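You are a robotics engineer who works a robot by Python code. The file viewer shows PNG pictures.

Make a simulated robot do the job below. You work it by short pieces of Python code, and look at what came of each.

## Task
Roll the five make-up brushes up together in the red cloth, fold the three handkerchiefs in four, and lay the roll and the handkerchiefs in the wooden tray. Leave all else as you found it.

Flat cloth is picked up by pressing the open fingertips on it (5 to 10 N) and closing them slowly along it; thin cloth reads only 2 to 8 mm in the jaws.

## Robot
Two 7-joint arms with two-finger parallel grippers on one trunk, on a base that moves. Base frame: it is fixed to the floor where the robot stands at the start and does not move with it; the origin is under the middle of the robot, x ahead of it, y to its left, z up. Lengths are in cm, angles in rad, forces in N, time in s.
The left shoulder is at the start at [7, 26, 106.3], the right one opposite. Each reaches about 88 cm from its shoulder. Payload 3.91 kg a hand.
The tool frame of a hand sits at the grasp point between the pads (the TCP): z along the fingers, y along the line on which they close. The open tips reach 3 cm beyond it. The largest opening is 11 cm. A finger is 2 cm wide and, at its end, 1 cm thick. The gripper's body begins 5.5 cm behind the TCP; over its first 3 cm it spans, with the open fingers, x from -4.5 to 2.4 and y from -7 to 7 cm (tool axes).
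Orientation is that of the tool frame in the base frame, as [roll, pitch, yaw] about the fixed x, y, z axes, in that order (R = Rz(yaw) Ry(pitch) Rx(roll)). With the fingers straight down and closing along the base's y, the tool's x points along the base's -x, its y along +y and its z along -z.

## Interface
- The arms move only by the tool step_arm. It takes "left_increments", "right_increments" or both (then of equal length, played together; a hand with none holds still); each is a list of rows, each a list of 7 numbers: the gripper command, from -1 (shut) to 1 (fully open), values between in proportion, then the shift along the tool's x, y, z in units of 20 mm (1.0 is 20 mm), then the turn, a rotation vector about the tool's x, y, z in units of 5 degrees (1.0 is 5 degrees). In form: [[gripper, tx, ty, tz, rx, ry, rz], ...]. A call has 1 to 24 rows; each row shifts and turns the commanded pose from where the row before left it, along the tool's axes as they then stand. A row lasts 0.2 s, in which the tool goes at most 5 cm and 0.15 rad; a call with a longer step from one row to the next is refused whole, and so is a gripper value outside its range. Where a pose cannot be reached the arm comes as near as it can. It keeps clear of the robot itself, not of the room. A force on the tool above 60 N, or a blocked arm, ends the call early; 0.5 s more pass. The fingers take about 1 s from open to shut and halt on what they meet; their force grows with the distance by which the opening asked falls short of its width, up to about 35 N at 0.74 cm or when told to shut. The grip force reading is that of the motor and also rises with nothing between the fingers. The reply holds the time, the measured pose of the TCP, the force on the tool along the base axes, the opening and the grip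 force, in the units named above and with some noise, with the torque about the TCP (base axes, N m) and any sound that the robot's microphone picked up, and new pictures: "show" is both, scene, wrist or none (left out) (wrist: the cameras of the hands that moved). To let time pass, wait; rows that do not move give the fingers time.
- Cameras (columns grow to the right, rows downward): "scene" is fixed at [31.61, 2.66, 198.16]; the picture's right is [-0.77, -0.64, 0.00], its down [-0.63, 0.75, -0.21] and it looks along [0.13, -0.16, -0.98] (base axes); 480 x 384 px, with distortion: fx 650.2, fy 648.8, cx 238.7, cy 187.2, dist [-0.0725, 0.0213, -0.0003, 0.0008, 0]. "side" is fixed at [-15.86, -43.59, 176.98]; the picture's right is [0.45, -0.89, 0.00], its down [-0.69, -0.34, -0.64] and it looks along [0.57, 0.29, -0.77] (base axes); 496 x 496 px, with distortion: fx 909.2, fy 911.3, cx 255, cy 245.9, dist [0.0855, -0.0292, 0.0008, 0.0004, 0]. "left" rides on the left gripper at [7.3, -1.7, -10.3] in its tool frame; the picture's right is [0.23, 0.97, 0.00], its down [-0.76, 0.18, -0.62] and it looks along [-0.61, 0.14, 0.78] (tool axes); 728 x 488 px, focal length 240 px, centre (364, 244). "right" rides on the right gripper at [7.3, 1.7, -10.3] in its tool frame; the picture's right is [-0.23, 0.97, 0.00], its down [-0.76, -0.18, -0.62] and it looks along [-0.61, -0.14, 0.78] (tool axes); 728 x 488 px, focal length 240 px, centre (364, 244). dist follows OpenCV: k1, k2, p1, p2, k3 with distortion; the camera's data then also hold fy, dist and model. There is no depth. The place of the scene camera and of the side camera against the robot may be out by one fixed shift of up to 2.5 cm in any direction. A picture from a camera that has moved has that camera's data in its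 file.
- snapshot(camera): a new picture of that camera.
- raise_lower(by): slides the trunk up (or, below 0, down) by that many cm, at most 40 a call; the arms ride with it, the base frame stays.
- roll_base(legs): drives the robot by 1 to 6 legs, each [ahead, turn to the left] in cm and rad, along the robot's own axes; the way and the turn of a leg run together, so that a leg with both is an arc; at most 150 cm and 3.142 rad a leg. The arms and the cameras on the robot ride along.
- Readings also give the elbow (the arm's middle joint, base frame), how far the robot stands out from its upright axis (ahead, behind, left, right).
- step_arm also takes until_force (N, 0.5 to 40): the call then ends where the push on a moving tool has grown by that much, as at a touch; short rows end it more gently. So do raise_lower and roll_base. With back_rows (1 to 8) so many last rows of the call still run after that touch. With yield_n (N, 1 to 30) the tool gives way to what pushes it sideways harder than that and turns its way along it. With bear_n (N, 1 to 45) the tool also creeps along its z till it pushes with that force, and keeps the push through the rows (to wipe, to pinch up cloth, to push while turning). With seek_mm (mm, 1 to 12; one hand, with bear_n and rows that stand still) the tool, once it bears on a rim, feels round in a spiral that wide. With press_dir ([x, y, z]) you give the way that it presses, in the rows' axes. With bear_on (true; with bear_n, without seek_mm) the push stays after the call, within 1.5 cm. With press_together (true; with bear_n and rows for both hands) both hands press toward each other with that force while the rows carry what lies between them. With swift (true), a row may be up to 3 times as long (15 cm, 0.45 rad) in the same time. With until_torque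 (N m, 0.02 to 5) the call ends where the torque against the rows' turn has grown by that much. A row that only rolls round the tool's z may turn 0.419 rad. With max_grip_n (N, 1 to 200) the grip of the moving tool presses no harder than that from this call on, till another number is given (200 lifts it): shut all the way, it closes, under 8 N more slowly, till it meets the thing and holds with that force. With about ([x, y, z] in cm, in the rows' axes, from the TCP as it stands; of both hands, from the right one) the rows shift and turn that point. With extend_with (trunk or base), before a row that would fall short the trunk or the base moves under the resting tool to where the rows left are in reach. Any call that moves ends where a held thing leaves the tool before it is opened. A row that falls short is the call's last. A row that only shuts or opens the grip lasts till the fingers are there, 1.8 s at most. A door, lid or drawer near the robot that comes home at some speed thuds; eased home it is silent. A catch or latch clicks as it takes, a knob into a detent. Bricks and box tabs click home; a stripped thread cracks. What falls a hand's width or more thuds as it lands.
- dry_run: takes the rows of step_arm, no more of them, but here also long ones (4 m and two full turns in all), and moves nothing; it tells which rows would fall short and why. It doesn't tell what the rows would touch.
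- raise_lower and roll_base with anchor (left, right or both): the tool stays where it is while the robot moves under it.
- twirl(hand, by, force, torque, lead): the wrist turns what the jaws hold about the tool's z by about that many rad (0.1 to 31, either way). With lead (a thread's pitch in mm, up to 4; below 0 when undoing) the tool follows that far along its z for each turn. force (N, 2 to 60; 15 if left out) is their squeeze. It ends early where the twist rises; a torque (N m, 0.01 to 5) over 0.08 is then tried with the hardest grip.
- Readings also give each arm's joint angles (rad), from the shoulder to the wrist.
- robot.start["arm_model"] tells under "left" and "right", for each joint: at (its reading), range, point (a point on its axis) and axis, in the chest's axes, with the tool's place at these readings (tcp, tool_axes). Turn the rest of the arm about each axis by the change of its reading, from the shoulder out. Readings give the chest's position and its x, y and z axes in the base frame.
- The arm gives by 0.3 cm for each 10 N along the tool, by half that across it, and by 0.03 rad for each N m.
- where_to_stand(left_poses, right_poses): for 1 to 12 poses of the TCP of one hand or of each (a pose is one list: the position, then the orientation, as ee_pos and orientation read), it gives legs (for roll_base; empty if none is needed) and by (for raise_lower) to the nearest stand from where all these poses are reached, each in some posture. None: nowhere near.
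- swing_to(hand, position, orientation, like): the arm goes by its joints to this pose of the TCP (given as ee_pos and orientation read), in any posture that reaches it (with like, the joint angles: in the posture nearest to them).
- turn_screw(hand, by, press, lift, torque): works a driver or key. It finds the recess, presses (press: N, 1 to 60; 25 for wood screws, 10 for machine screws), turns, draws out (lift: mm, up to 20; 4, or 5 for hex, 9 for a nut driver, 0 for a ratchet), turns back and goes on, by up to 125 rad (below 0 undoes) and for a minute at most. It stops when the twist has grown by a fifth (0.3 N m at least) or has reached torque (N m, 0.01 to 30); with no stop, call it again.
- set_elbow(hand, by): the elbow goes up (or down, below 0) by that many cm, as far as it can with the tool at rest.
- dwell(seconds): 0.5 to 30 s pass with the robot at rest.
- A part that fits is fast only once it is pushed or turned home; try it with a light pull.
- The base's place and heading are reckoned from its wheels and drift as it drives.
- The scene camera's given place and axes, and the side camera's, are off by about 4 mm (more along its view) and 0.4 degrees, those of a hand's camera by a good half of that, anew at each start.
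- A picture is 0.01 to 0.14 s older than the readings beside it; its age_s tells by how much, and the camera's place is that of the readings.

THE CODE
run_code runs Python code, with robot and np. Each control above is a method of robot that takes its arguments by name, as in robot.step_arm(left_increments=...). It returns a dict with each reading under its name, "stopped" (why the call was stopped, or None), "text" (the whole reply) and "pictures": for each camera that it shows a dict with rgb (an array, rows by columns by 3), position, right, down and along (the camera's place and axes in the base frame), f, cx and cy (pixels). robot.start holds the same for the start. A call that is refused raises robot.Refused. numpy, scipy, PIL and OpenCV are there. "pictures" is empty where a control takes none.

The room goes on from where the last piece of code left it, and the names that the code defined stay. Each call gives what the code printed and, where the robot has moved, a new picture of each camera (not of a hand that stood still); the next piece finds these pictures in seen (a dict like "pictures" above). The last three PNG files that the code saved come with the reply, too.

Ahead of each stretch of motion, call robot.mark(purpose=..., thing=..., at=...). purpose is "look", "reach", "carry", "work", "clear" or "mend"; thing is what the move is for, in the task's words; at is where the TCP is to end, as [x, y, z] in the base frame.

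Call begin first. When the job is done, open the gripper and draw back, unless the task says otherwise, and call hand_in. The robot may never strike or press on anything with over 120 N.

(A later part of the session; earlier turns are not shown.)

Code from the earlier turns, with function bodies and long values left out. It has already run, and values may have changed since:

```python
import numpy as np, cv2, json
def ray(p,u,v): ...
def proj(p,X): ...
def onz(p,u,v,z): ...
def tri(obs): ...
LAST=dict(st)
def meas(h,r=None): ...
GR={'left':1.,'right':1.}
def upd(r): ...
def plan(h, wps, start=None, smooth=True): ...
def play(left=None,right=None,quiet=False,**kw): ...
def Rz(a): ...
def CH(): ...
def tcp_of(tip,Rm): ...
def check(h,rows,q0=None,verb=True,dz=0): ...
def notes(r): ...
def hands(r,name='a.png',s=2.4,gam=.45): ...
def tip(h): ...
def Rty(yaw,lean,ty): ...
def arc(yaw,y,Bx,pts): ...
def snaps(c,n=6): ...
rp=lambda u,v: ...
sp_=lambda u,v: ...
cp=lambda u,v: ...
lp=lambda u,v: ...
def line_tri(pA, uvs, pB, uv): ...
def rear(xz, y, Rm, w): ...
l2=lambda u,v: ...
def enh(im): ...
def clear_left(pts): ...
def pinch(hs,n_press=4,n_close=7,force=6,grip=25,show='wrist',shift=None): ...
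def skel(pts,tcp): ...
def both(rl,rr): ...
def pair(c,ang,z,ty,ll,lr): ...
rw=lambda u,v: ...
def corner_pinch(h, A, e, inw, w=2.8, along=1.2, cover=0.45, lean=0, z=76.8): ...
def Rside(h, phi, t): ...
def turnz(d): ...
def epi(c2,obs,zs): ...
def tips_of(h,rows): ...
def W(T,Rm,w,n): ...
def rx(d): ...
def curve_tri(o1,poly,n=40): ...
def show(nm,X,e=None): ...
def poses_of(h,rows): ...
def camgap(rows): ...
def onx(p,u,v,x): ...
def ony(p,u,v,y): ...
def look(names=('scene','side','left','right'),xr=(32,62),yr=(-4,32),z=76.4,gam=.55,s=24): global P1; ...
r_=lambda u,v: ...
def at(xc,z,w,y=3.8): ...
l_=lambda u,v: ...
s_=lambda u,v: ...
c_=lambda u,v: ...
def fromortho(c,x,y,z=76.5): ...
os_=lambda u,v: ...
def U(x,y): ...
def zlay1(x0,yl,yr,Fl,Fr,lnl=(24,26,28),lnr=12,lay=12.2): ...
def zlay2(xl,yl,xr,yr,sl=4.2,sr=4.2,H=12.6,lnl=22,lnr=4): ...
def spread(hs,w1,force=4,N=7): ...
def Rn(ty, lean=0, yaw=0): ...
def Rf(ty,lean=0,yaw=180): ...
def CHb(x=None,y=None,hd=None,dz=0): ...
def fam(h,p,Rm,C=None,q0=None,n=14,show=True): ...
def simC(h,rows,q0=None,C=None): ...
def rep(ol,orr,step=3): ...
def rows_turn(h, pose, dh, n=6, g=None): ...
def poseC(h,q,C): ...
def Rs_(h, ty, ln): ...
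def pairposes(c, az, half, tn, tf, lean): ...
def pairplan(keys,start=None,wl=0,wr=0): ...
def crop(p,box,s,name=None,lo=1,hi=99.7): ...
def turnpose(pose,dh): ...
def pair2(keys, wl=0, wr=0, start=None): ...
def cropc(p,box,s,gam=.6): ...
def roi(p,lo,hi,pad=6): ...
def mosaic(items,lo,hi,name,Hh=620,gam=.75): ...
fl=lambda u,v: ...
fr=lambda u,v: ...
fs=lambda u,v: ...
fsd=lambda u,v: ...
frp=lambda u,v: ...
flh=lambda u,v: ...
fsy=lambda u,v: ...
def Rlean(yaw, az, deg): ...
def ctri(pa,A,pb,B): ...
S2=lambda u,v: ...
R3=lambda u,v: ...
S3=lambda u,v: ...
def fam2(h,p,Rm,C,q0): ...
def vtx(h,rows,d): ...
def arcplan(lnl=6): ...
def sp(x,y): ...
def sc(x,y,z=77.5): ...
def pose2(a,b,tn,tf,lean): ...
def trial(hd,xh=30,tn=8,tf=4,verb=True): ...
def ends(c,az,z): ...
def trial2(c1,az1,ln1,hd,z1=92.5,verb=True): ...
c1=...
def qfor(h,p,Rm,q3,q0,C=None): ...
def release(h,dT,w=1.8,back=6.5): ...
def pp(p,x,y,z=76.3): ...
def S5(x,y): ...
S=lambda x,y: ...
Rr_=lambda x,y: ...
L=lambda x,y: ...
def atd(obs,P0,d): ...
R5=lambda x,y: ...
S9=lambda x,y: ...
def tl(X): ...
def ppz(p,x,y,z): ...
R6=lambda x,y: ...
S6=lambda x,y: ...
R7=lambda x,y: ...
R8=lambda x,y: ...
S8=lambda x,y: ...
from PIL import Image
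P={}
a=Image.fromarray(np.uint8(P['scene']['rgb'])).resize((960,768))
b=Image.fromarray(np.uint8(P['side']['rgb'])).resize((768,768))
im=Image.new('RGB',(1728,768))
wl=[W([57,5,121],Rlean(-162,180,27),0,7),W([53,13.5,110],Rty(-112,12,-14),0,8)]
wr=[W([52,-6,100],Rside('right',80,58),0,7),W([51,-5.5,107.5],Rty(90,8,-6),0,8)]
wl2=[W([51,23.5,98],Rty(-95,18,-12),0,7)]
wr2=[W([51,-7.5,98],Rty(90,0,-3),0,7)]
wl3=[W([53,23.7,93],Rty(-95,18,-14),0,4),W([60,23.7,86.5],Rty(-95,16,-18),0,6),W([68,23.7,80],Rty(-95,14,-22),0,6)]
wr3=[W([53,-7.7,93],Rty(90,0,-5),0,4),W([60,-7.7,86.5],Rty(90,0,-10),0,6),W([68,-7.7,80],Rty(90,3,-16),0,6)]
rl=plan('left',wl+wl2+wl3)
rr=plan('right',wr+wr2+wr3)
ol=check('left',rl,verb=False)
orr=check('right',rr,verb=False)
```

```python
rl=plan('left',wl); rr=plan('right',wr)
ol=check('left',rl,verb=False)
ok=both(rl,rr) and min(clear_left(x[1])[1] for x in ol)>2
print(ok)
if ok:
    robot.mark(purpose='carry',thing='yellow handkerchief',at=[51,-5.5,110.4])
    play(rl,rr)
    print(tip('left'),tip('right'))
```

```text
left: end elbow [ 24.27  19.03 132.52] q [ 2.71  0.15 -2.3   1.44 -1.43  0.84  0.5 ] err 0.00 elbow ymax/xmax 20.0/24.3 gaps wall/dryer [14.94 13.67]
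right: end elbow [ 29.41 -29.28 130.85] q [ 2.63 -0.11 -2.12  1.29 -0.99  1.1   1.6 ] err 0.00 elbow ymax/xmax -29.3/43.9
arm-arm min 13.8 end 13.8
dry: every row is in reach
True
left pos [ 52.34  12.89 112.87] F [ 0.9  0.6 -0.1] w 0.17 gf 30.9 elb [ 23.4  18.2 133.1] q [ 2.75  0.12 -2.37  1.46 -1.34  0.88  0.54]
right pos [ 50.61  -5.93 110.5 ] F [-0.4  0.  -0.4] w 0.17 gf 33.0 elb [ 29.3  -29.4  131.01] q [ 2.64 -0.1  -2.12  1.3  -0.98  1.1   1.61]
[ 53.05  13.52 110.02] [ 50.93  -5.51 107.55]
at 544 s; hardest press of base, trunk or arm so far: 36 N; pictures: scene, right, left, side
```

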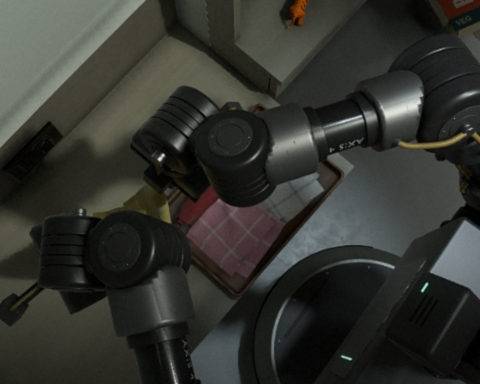

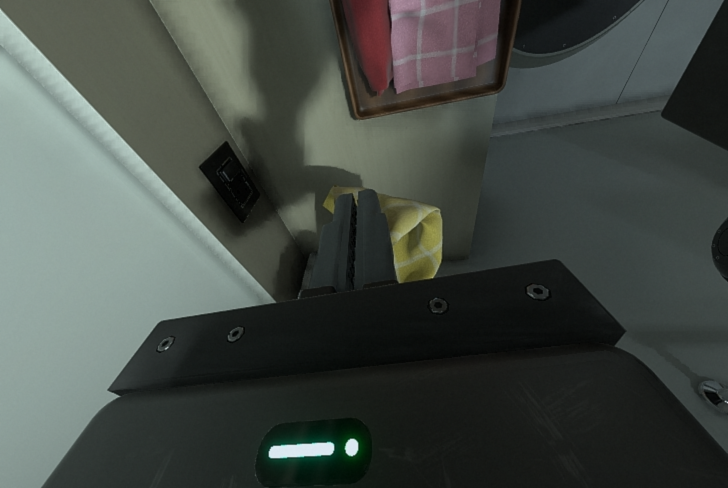

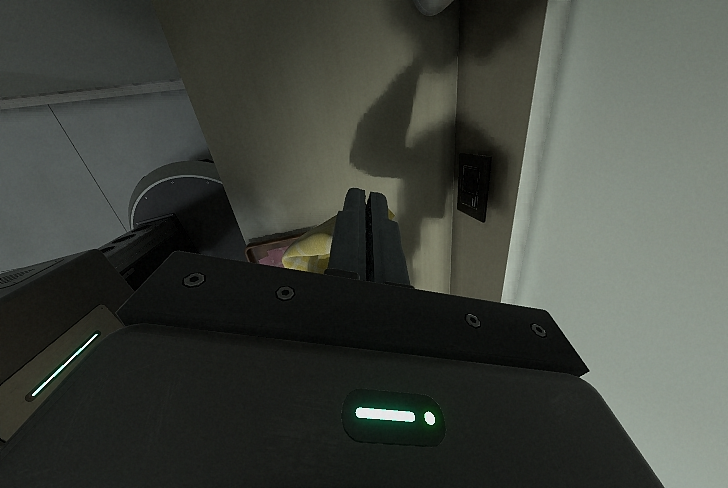

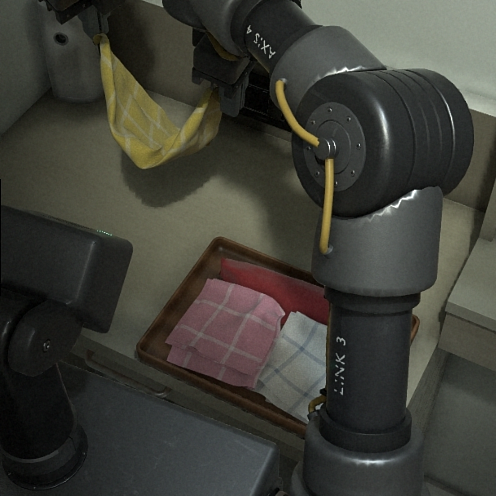

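```python
P={c:snaps(c,6) for c in ['scene','side','left','right']}
a=cropc(P['side'],(70,10,270,210),5,0.7)
print(type(a))
a.save('a.png')
b=cropc(P['right'],(300,160,470,300),6,0.7); b.save('b.png')
c1=cropc(P['left'],(250,170,430,290),5,0.6); c2=cropc(P['scene'],(80,150,220,270),5,0.6)
im=Image.new('RGB',(1600,600)); im.paste(c1,(0,0)); im.paste(c2,(900,0)); im.save('c.png')
```

```text
<class 'numpy.ndarray'>
Traceback (most recent call last):
  File "code269", line 4, in <module>
    a.save('a.png')
    ^^^^^^
AttributeError: 'numpy.ndarray' object has no attribute 'save'. Did you mean: 'ravel'?
at 546 s; hardest press of base, trunk or arm so far: 36 N; pictures: none, as the robot has not moved
```

```python
def CR(p,box,s,gam=0.6): return Image.fromarray(np.uint8(cropc(p,box,s,gam)))
CR(P['side'],(70,10,270,210),5,0.7).save('a.png')
CR(P['right'],(300,160,470,300),6,0.7).save('b.png')
c1=CR(P['left'],(250,170,430,290),5,0.6); c2=CR(P['scene'],(80,150,220,270),5,0.6)
im=Image.new('RGB',(1600,600)); im.paste(c1,(0,0)); im.paste(c2,(900,0)); im.save('c.png')
```

```text
at 546 s; hardest press of base, trunk or arm so far: 36 N; pictures: a.png, b.png, c.png
```

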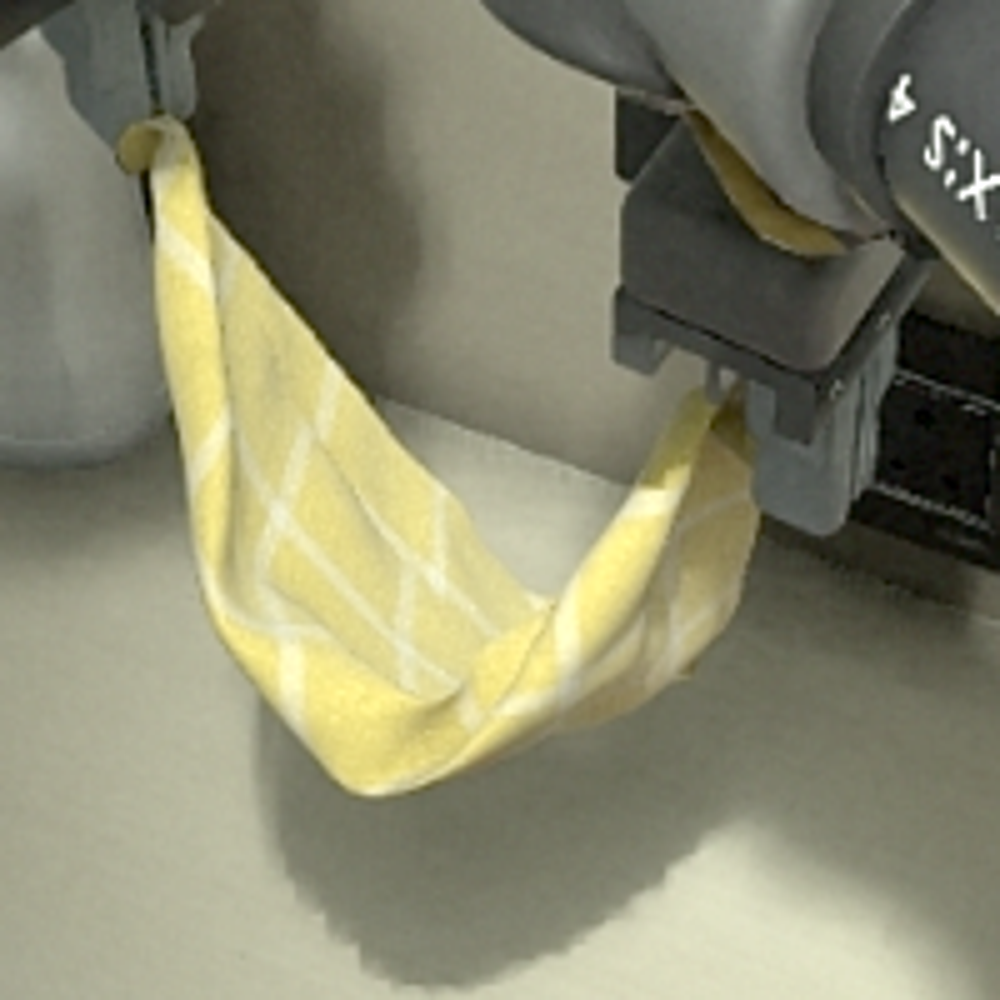

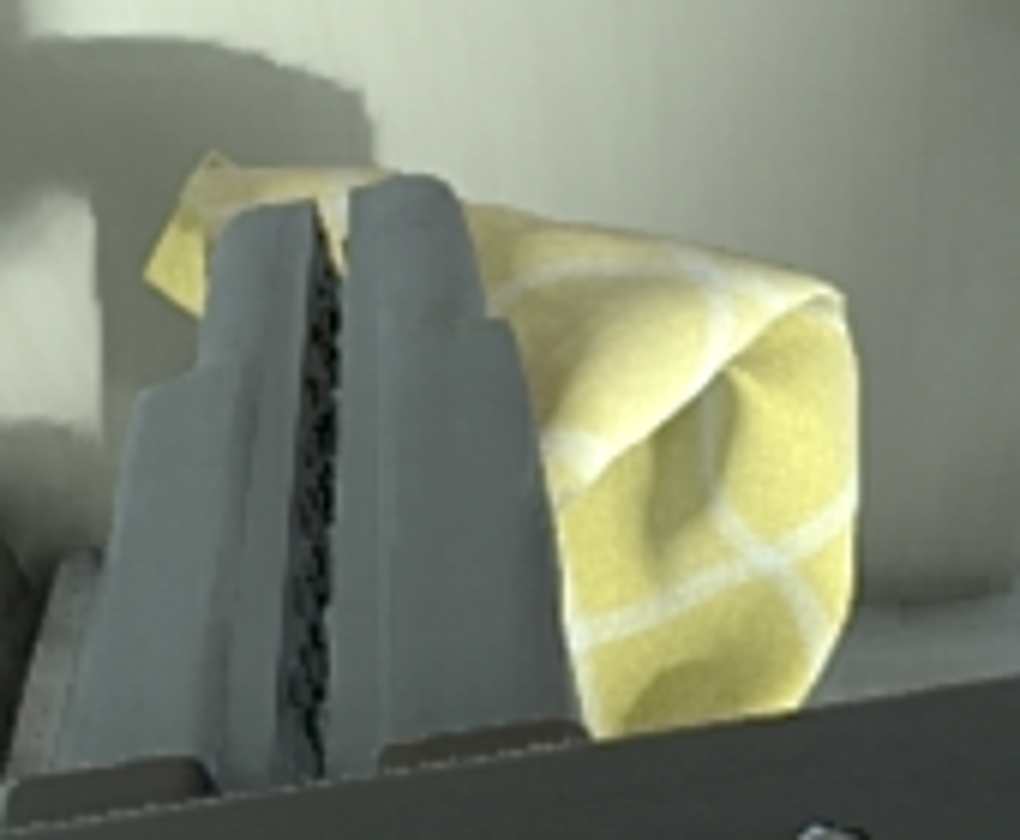

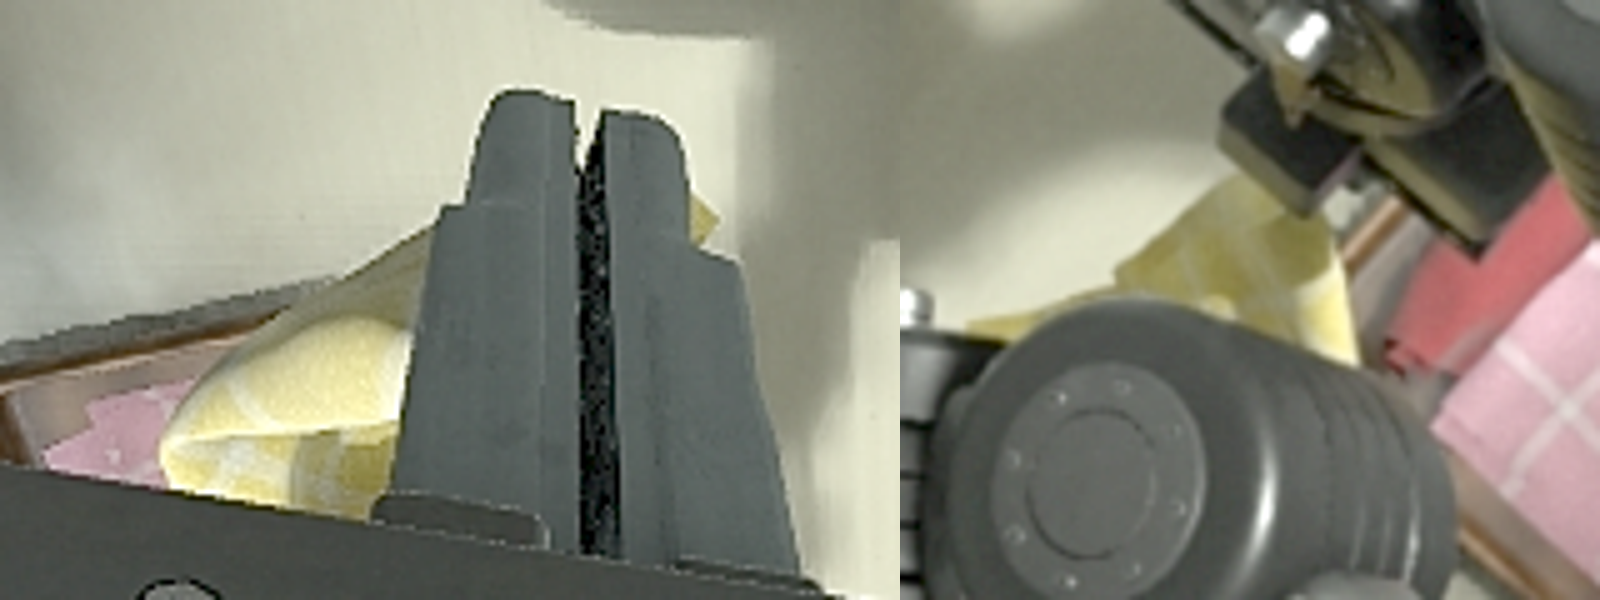

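```python
obs={'r1':(P['right'],335.5,185.5),'r2':(P['right'],324.2,205.8),'s1':(P['side'],181-2.5,130.6+1.1),'s2':(P['side'],208-2.5,145+1.1),'l1':(P['left'],393.6,213.4),'c1':(P['scene'],123,204.4)}
import itertools
try:
    print(tri([obs['r1'],obs['s2']]))
except Exception as e:
    print(e)
for a,b in itertools.combinations(obs,2):
    if a[0]!=b[0]:
        try: print(a,b,tri([obs[a],obs[b]]))
        except Exception as e: print(a,b,e); break
```

```text
(array([56.45, -0.21, 96.1 ]), [0.03, 0.03])
r1 s1 (array([57.35,  2.75, 94.86]), [1.83, 1.83])
r1 s2 (array([56.45, -0.21, 96.1 ]), [0.03, 0.03])
r1 l1 (array([60.31,  4.69, 88.45]), [1.02, 1.02])
r1 c1 (array([57.4 ,  0.39, 95.19]), [0.57, 0.57])
r2 s1 (array([61.32,  6.58, 91.15]), [0.44, 0.44])
r2 s2 (array([58.46,  1.62, 95.14]), [1.3, 1.3])
r2 l1 (array([60.63,  5.66, 91.65]), [0.2, 0.2])
r2 c1 (array([57.23,  0.33, 99.  ]), [0.23, 0.23])
s1 l1 (array([60.14,  6.11, 92.79]), [0.05, 0.05])
s1 c1 (array([55.88,  1.5 , 99.01]), [1.55, 1.55])
s2 l1 (array([62.1 ,  4.  , 88.64]), [0.89, 0.89])
s2 c1 (array([57.99,  0.44, 94.55]), [0.22, 0.22])
l1 c1 (array([63.85, -0.03, 76.4 ]), [1.03, 1.03])
at 546 s; hardest press of base, trunk or arm so far: 36 N; pictures: none, as the robot has not moved
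```

```python
from scipy.spatial.transform import Rotation as Rot
print(LAST['robot x, y, heading'],LAST['chest position'])
bx,by,hd0=LAST['robot x, y, heading']
cb=np.array([bx,by,0.])
def Rzm(a): return Rot.from_euler('z',a).as_matrix()
TL1,RL1=np.array([43.5,21.5,98.5]),Rty(-85,18,-12)
TR1,RR1=np.array([48,-9.2,98.5]),Rty(98,0,-3)
rl=plan('left',[W(TL1,RL1,0,8)]); rr=plan('right',[W(TR1,RR1,0,8)])
print(both(rl,rr))
ol=check('left',rl,verb=False); orr=check('right',rr,verb=False)
print([round(float(clear_left(x[1])[1]),1) for x in ol])
print(ol[-1][1],ol[-1][2])
print(CHb(hd=0.56))
print(meas('left'))
import dis
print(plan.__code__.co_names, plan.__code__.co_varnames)
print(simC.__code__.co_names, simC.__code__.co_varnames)
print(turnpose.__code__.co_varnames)
```

```text
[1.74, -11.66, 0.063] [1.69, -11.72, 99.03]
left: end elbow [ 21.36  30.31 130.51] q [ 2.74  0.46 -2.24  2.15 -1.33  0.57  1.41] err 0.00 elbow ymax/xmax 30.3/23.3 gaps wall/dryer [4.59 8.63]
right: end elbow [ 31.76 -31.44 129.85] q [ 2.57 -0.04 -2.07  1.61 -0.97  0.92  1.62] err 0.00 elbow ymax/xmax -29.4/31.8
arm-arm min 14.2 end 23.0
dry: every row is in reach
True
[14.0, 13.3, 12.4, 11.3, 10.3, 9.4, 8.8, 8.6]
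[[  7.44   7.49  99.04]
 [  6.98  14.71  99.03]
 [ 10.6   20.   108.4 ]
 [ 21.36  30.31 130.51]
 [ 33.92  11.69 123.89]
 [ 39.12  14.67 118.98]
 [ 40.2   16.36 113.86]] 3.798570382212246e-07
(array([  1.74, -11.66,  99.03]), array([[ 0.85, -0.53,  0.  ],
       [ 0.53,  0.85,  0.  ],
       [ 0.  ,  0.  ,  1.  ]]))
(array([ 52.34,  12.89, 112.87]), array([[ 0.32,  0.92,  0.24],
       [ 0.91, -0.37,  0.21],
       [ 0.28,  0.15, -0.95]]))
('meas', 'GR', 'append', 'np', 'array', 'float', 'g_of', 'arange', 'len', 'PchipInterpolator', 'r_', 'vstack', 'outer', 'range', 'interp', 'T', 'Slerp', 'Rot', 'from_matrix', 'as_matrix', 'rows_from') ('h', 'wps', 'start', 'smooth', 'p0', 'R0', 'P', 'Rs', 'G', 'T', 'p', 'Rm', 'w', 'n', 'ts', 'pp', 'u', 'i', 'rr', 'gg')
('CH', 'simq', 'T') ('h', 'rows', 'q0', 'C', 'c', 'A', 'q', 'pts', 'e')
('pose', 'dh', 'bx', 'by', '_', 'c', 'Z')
at 546 s; hardest press of base, trunk or arm so far: 36 N; pictures: scene, side
```

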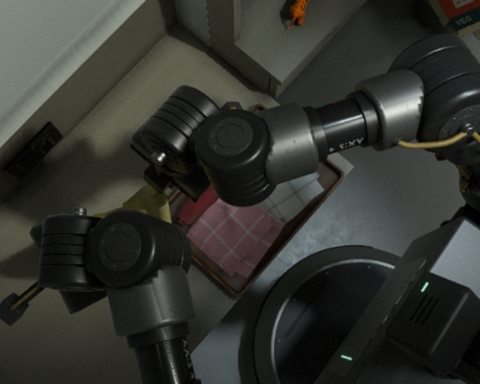

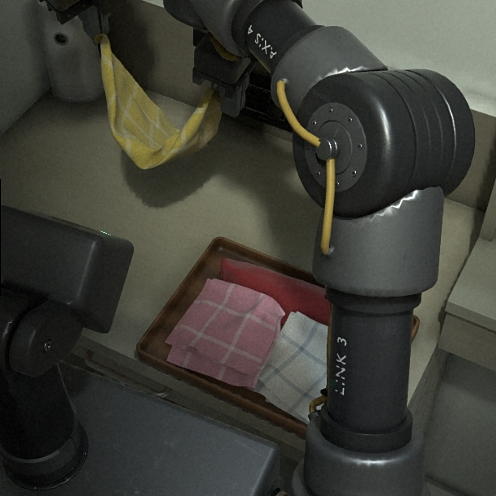

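```python
def anch(h,T,Rm,q0,dh,n=10):
    # emulate an anchored base turn: returns q list and world points
    out=[];q=q0
    p=tcp_of(T,Rm)
    prev=(p,Rm)
    for k in range(1,n+1):
        a=dh*k/n; Z=Rzm(-a)
        p2=Z@(p-cb)+cb; R2=Z@Rm
        rows=plan(h,[(p2,R2,0,1)],start=prev,smooth=False)
        o=check(h,rows,q0=q,verb=False)
        q=o[-1][0]; pts=(Rzm(a)@(o[-1][1]-cb).T).T+cb
        out.append((q,pts,o[-1][2])); prev=(p2,R2)
    return out
print(W(TL1,RL1,0,8))
aL=anch('left',TL1,RL1,ol[-1][0],0.497); aR=anch('right',TR1,RR1,orr[-1][0],0.497)
for a,b in zip(aL,aR): print(np.round(a[1][3],1),np.round(clear_left(a[1]),1),np.round(b[1][3],1),round(a[2],3),round(b[2],3))
C56=CHb(hd=0.56)
keysL=[W([44.5,21.9,94],Rty(-85,18,-13),0,3),W([51,23.1,87],Rty(-85,16,-16),0,6),W([59,24.5,80],Rty(-85,15,-20),0,6)]
keysR=[W([49.5,-9.2,94],Rty(98,0,-3),0,3),W([56,-8,87],Rty(98,0,-5),0,6),W([64,-6.6,80],Rty(98,0,-8),0,6)]
r2l=plan('left',keysL,start=(tcp_of(TL1,RL1),RL1)); r2r=plan('right',keysR,start=(tcp_of(TR1,RR1),RR1))
o2l=simC('left',r2l,q0=aL[-1][0],C=C56); o2r=simC('right',r2r,q0=aR[-1][0],C=C56)
rep(o2l,o2r,2)
```

```text
(array([ 42.91,  20.57, 101.29]), array([[-0.15,  0.97,  0.2 ],
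       [ 0.95,  0.08,  0.31],
       [ 0.28,  0.23, -0.93]]), 0, 8)
[ 20.7  29.6 130.7] [5.3 8.6] [ 32.9 -32.  130.1] 0.0 0.0
[ 19.9  28.9 130.8] [6.  8.6] [ 34.  -32.5 130.3] 0.0 0.0
[ 19.2  28.1 130.9] [6.8 8.6] [ 35.2 -32.9 130.5] 0.0 0.0
[ 18.5  27.3 130.9] [7.6 8.6] [ 36.3 -33.3 130.6] 0.0 0.0
[ 17.8  26.4 130.8] [8.5 8.6] [ 37.4 -33.6 130.6] 0.0 0.0
[ 17.1  25.6 130.7] [9.3 8.6] [ 38.5 -33.9 130.6] 0.0 0.0
[ 16.5  24.7 130.5] [10.2  8.6] [ 39.6 -34.2 130.6] 0.0 0.0
[ 15.9  23.8 130.2] [11.1  8.6] [ 40.8 -34.4 130.4] 0.0 0.0
[ 15.4  22.9 130. ] [12.   8.6] [ 42.  -34.6 130.1] 0.0 0.0
[ 14.8  22.  129.6] [12.9  8.6] [ 43.3 -34.8 129.8] 0.0 0.0
0 [ 2.54 -0.04 -2.11  1.66 -1.13  0.59  1.15] [ 15.  22. 129.] 0.0 | [ 2.69  0.5  -2.13  2.12 -1.16  0.79  1.93] [ 44. -35. 129.] 0.0 23.5
2 [ 2.48 -0.04 -2.12  1.7  -1.1   0.49  1.2 ] [ 17.  23. 128.] 0.0 | [ 2.61  0.53 -2.14  2.15 -1.13  0.69  1.95] [ 46. -34. 127.] 0.0 24.3
4 [ 2.42 -0.05 -2.14  1.68 -1.07  0.43  1.21] [ 18.  24. 126.] 0.0 | [ 2.55  0.53 -2.18  2.15 -1.12  0.61  1.93] [ 48. -33. 126.] 0.0 24.8
6 [ 2.35 -0.08 -2.17  1.62 -1.04  0.39  1.19] [ 20.  24. 124.] 0.0 | [ 2.48  0.53 -2.2   2.11 -1.12  0.53  1.88] [ 49. -32. 125.] 0.0 24.9
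8 [ 2.28 -0.1  -2.2   1.53 -1.01  0.36  1.16] [ 22.  24. 122.] 0.0 | [ 2.41  0.53 -2.22  2.05 -1.13  0.47  1.82] [ 51. -31. 123.] 0.0 24.9
10 [ 2.19 -0.14 -2.23  1.42 -0.99  0.32  1.12] [ 24.  24. 119.] 0.0 | [ 2.31  0.53 -2.24  1.97 -1.14  0.39  1.74] [ 53. -30. 121.] 0.0 24.8
12 [ 2.09 -0.18 -2.25  1.26 -0.98  0.29  1.05] [ 27.  24. 116.] 0.0 | [ 2.22  0.53 -2.24  1.86 -1.15  0.32  1.66] [ 54. -29. 118.] 0.0 24.8
14 [ 2.03 -0.19 -2.24  1.19 -0.99  0.25  1.01] [ 27.  24. 114.] 0.0 | [ 2.17  0.53 -2.23  1.81 -1.16  0.28  1.61] [ 55. -29. 117.] 0.0 24.9
14 [ 2.03 -0.19 -2.24  1.19 -0.99  0.25  1.01] [ 27.  24. 114.] 0.0 | [ 2.17  0.53 -2.23  1.81 -1.16  0.28  1.61] [ 55. -29. 117.] 0.0 24.9
at 546 s; hardest press of base, trunk or arm so far: 36 N; pictures: none, as the robot has not moved
```

```python
robot.mark(purpose='carry',thing='yellow handkerchief',at=[float(x) for x in tcp_of(TR1,RR1)])
play(rl,rr)
print(tip('left'),tip('right'),np.linalg.norm(tip('left')-tip('right')))
if LAST['stopped'] is None:
    upd(robot.roll_base(legs=[[0,0.497]],anchor='both'))
    print(LAST['stopped'],LAST['robot x, y, heading'],LAST['left_elbow'],LAST['right_elbow'])
    print(tip('left'),tip('right'),LAST['left_width'],LAST['right_width'],LAST['left_force'],LAST['right_force'])
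```

```text
left pos [ 42.91  20.53 101.19] F [ 1.   0.2 -0.6] w 0.17 gf 31.0 elb [ 21.5  30.4 130.4] q [ 2.74  0.47 -2.23  2.15 -1.34  0.57  1.42]
right pos [ 47.9   -9.24 101.47] F [-0.4  0.2 -0.4] w 0.17 gf 33.1 elb [ 32.  -31.6 129.7] q [ 2.56 -0.04 -2.06  1.61 -0.99  0.92  1.61]
[43.5  21.45 98.4 ] [48.05 -9.23 98.47] 31.020068221166888
None [1.46, -11.68, 0.552] [15.3, 22.6, 129.2] [42.9, -35.1, 129.9]
[43.77 21.15 98.45] [48.1  -9.53 98.45] 0.17 0.17 [0.4, 0.7, -0.1] [-0.4, -0.2, -0.6]
at 553 s; hardest press of base, trunk or arm so far: 36 N; pictures: scene, right, left, side
```

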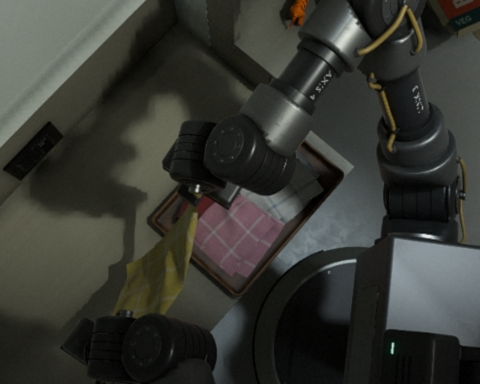

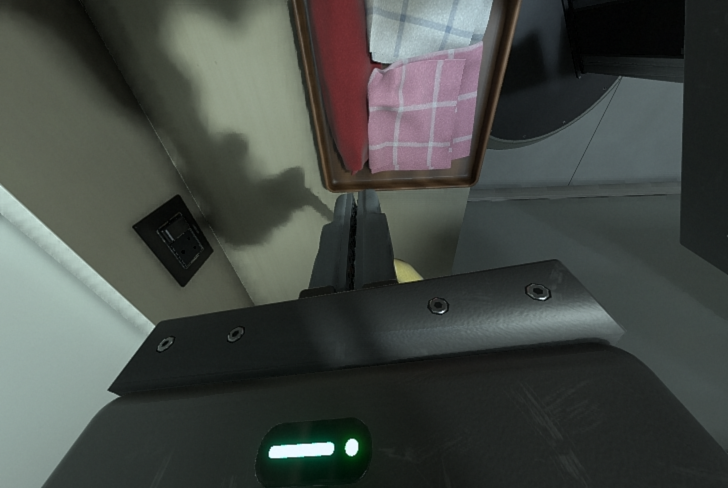

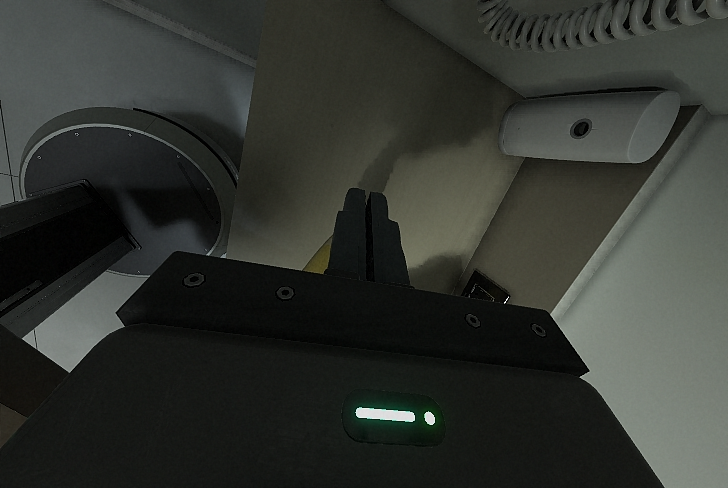

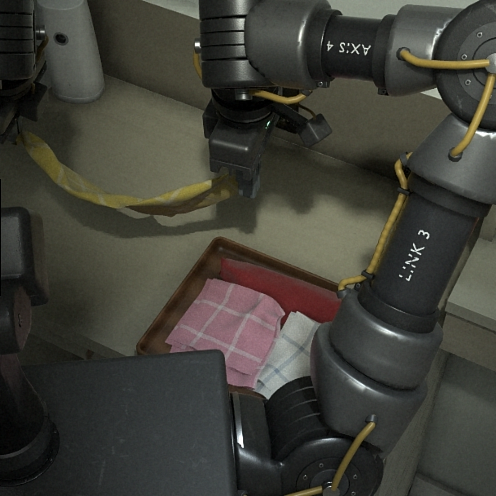

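```python
P={c:snaps(c,6) for c in ['scene','side']}
CR(P['side'],(0,100,270,250),5,0.6).save('a.png')
CR(P['scene'],(90,180,230,340),6,0.6).save('b.png')
```

```text
at 553 s; hardest press of base, trunk or arm so far: 36 N; pictures: a.png, b.png
```

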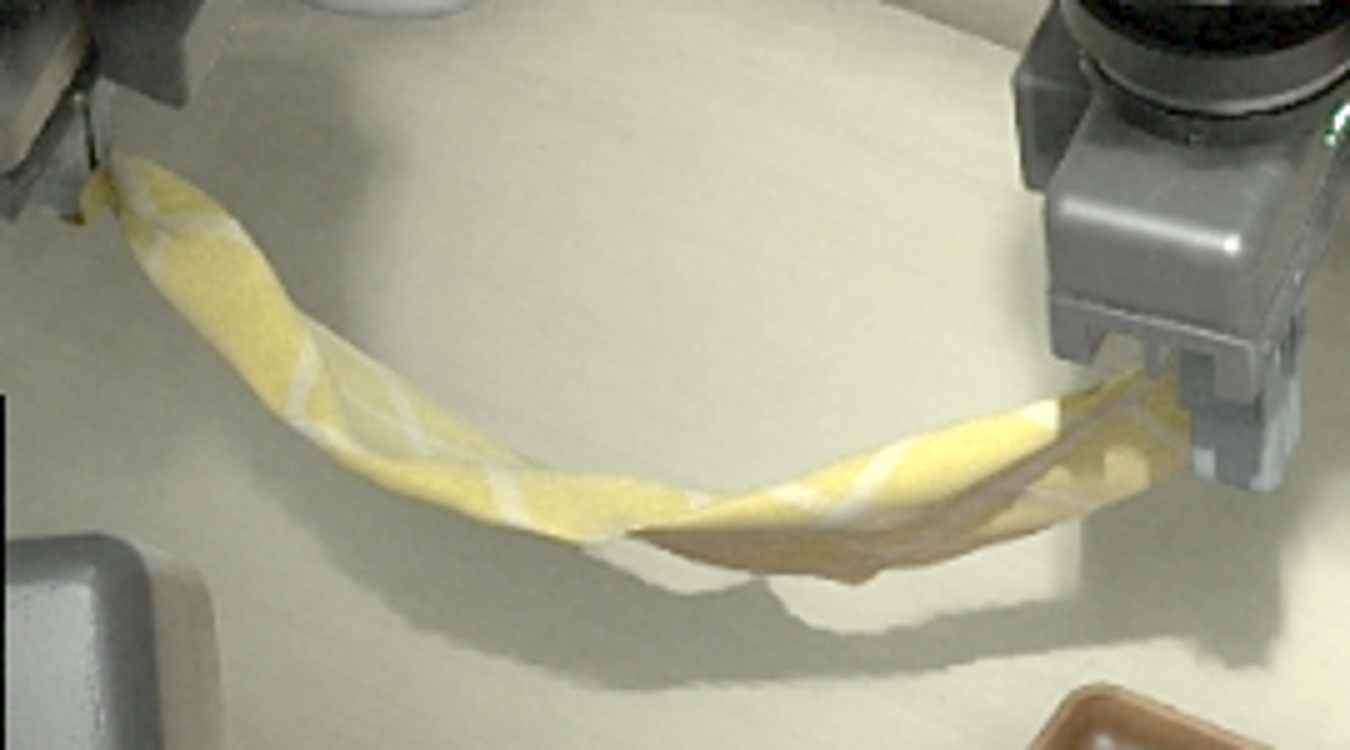

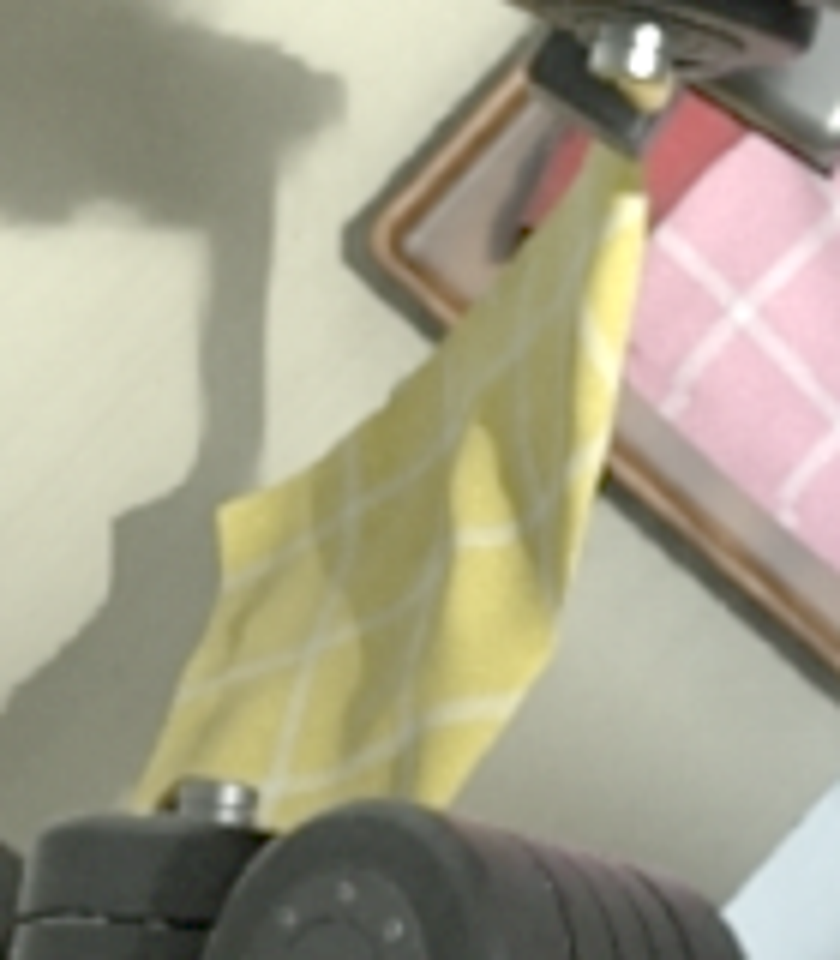

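```python
S=P['side'];Cc=P['scene']
print('A',tri([(Cc,126.3,264.7),(S,140,198)]))
print('B',tri([(Cc,155.3,244.2),(S,173,216)]))
print('crest',tri([(Cc,90+557/6,180+640/6),(S,620/5,100+533/5)]))
print('crest stripe',tri([(Cc,90+522/6,180+697/6),(S,520/5,100+527/5)]))
print('crest stripe2',tri([(Cc,90+600/6,180+455/6),(S,835/5,100+520/5)]))
print('stripe D',tri([(Cc,90+635/6,180+200/6),(S,1050/5,100+405/5)]))
for z in [80,83,86,89]:
    X=onz(Cc,126.3,264.7,z); print(z,np.round(X,1),np.round(proj(S,X),1), np.linalg.norm(X-tip('left')).round(1),np.linalg.norm(X-tip('right')).round(1))
```

```text
A (array([52.49,  7.79, 86.45]), [0.32, 0.32])
B (array([50.95,  1.83, 87.29]), [0.2, 0.2])
crest (array([42.17,  3.57, 96.6 ]), [0.54, 0.54])
crest stripe (array([41.63,  5.57, 96.5 ]), [0.13, 0.13])
crest stripe2 (array([44.5 , -0.87, 96.91]), [0.67, 0.67])
stripe D (array([ 47.27,  -5.87, 100.76]), [0.2, 0.2])
80 [53.9  7.8 80. ] [[151.6 221.7]] 24.9 26.0
83 [53.4  7.7 83. ] [[148.5 210.5]] 22.6 23.7
86 [52.8  7.6 86. ] [[145.2 198.7]] 20.5 21.7
89 [52.2  7.4 89. ] [[141.7 186.5]] 18.7 19.9
at 553 s; hardest press of base, trunk or arm so far: 36 N; pictures: none, as the robot has not moved
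```

```python
C56=CHb(x=1.46,y=-11.68,hd=0.552)
rl=plan('left',[W([43.0,22.8,96],Rty(-83,14,-6),0,5)]); rr=plan('right',[W([47.6,-10.0,96],Rty(98,-2,12),0,5)])
ol=check('left',rl,verb=False)
ok=both(rl,rr) and min(clear_left(x[1])[1] for x in ol)>2
if ok:
    robot.mark(purpose='carry',thing='yellow handkerchief',at=[47.6,-10,99])
    play(rl,rr)
    print(np.linalg.norm(tip('left')-tip('right')))
    P={c:snaps(c,4) for c in ['scene','side']}
    CR(P['side'],(0,100,270,300),4,0.6).save('a.png')
    CR(P['scene'],(90,180,240,350),5,0.6).save('b.png')
```

```text
left: end elbow [ 16.48  24.27 127.81] q [ 2.48 -0.02 -2.13  1.6  -1.18  0.67  1.06] err 0.00 elbow ymax/xmax 24.3/16.5 gaps wall/dryer [10.63  6.55]
right: end elbow [ 46.7  -34.43 126.94] q [ 2.59  0.53 -2.18  2.   -1.15  0.97  1.8 ] err 0.00 elbow ymax/xmax -34.4/46.7
arm-arm min 24.0 end 26.9
dry: every row is in reach
left pos [42.75 22.03 98.86] F [ 0.1  0.4 -0.1] w 0.17 gf 30.7 elb [ 16.5  24.3 127.8] q [ 2.48 -0.01 -2.12  1.59 -1.18  0.67  1.06]
right pos [48.22 -9.95 98.93] F [-0.4  0.1 -0.7] w 0.17 gf 33.5 elb [ 47.2 -34.5 126.4] q [ 2.57  0.55 -2.14  2.   -1.19  0.96  1.79]
33.11523563588499
at 556 s; hardest press of base, trunk or arm so far: 36 N; pictures: scene, right, left, side, a.png, b.png
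```

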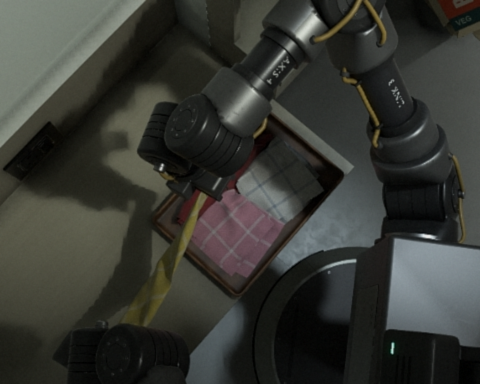

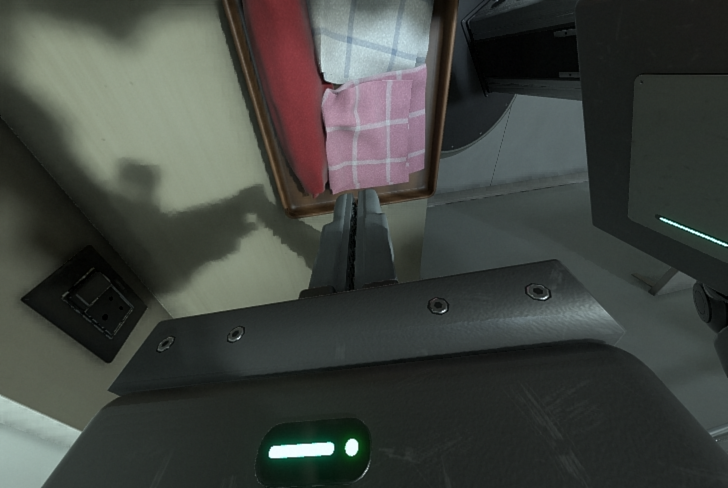

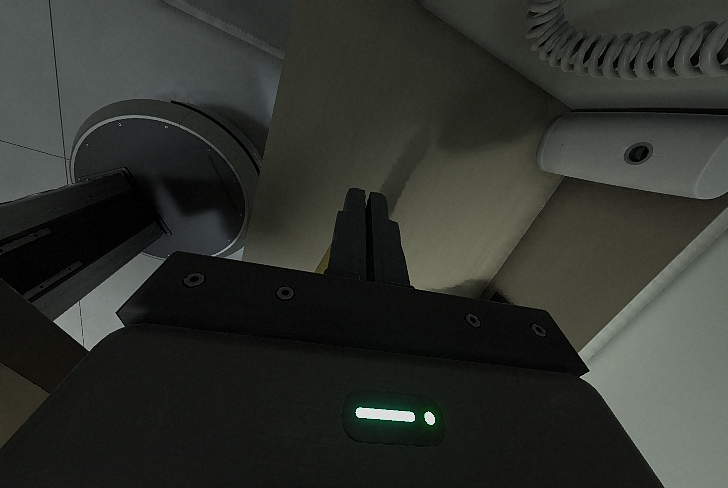

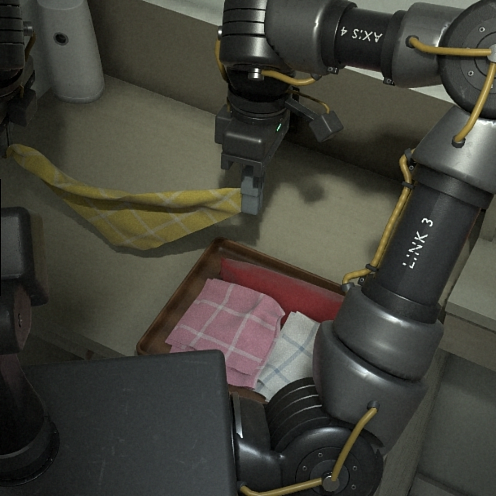

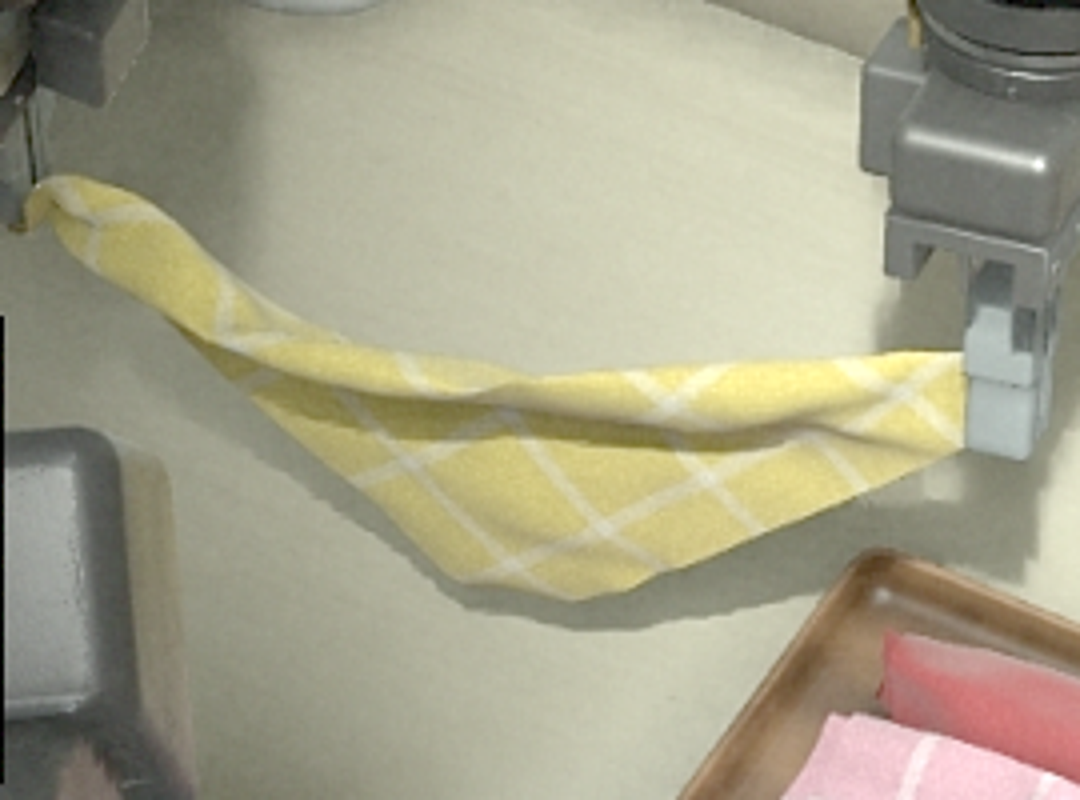

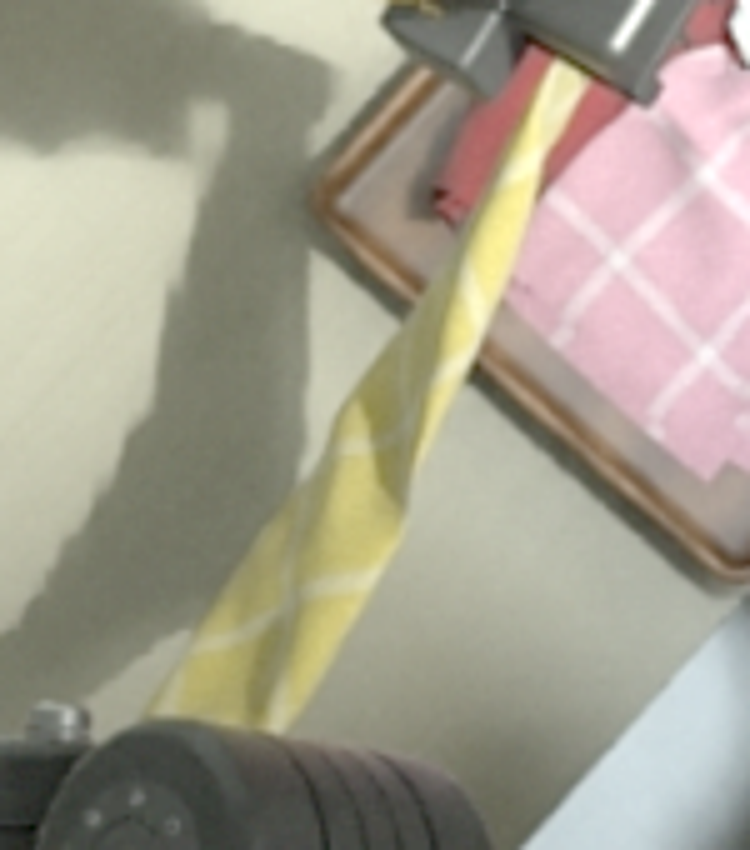

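```python
S=P['side'];Cc=P['scene']
from scipy.optimize import least_squares
TLp,TRp=tip('left'),tip('right')
u=(TLp-TRp);u[2]=0;u/=np.linalg.norm(u); nrm=np.array([u[1],-u[0],0])
def sp(px,py): return (px/4,100+py/4)
pts={'c11':(515,568),'c12':(600,528),'c13':(708,478),'c14':(815,437),'c21':(410,465),'c22':(508,412),'c31':(270,376),'bot':(575,600),'botL':(465,580),'eR1':(665,570),'eR2':(762,530),'eR3':(865,488),'eL2':(355,485),'eL3':(245,385),'crest':(520,390),'cD':(912,395)}
for k,(a,b) in pts.items():
    r=ray(S,*sp(a,b))
    o,d=(r if isinstance(r,tuple) else (np.array(S['position']),r))
    t=((TRp-o)@nrm)/(d@nrm); X=o+t*d
    print(k,np.round(X,1),'s',round((X-TRp)@u,1))
```

```text
c11 [45.4  5.7 85.7] s 15.9
c12 [45.9  2.4 89. ] s 12.5
c13 [46.4 -1.6 92.8] s 8.6
c14 [46.9 -5.2 96. ] s 4.9
c21 [45.   8.8 89.6] s 19.1
c22 [45.5  5.  93.5] s 15.2
c31 [44.4 13.3 92.2] s 23.6
bot [45.7  3.6 84.9] s 13.8
botL [45.2  7.6 84.3] s 17.8
eR1 [46.2  0.3 87.7] s 10.4
eR2 [46.7 -3.2 91. ] s 6.9
eR3 [47.1 -6.7 94.2] s 3.3
eL2 [44.7 11.  87.8] s 21.3
eL3 [44.2 14.3 91.4] s 24.6
crest [45.6  4.5 94.7] s 14.7
cD [47.4 -8.3 98.9] s 1.7
at 556 s; hardest press of base, trunk or arm so far: 36 N; pictures: none, as the robot has not moved
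```

```python
rl=plan('left',[W([42.6,23.7,94.5],Rty(-83,12,-2),0,4)]); rr=plan('right',[W([47.4,-10.0,94.5],Rty(98,-2,14),0,4)])
ol=check('left',rl,verb=False)
ok=both(rl,rr) and min(clear_left(x[1])[1] for x in ol)>2
if ok:
    play(rl,rr)
    print(np.linalg.norm(tip('left')-tip('right')))
    P={c:snaps(c,4) for c in ['scene','side']}
    CR(P['side'],(0,100,270,300),4,0.6).save('a.png')
    CR(P['scene'],(90,180,240,350),5,0.6).save('b.png')
```

```text
left: end elbow [ 17.47  24.8  126.83] q [ 2.44 -0.02 -2.16  1.56 -1.19  0.73  1.  ] err 0.00 elbow ymax/xmax 24.8/17.5 gaps wall/dryer [10.1   4.91]
right: end elbow [ 48.3  -34.54 125.38] q [ 2.53  0.56 -2.14  2.01 -1.16  0.95  1.81] err 0.00 elbow ymax/xmax -34.5/48.3
arm-arm min 27.2 end 28.1
dry: every row is in reach
left pos [42.45 23.14 97.48] F [ 1.   0.5 -0.2] w 0.17 gf 31.4 elb [ 17.5  24.8 126.8] q [ 2.44 -0.02 -2.16  1.55 -1.19  0.73  0.99]
right pos [48.11 -9.86 97.44] F [-0.4 -0.2 -1. ] w 0.17 gf 33.4 elb [ 48.3 -34.6 125.4] q [ 2.53  0.56 -2.13  2.02 -1.17  0.94  1.81]
34.06891538668413
at 557 s; hardest press of base, trunk or arm so far: 36 N; pictures: scene, right, left, side, a.png, b.png
```

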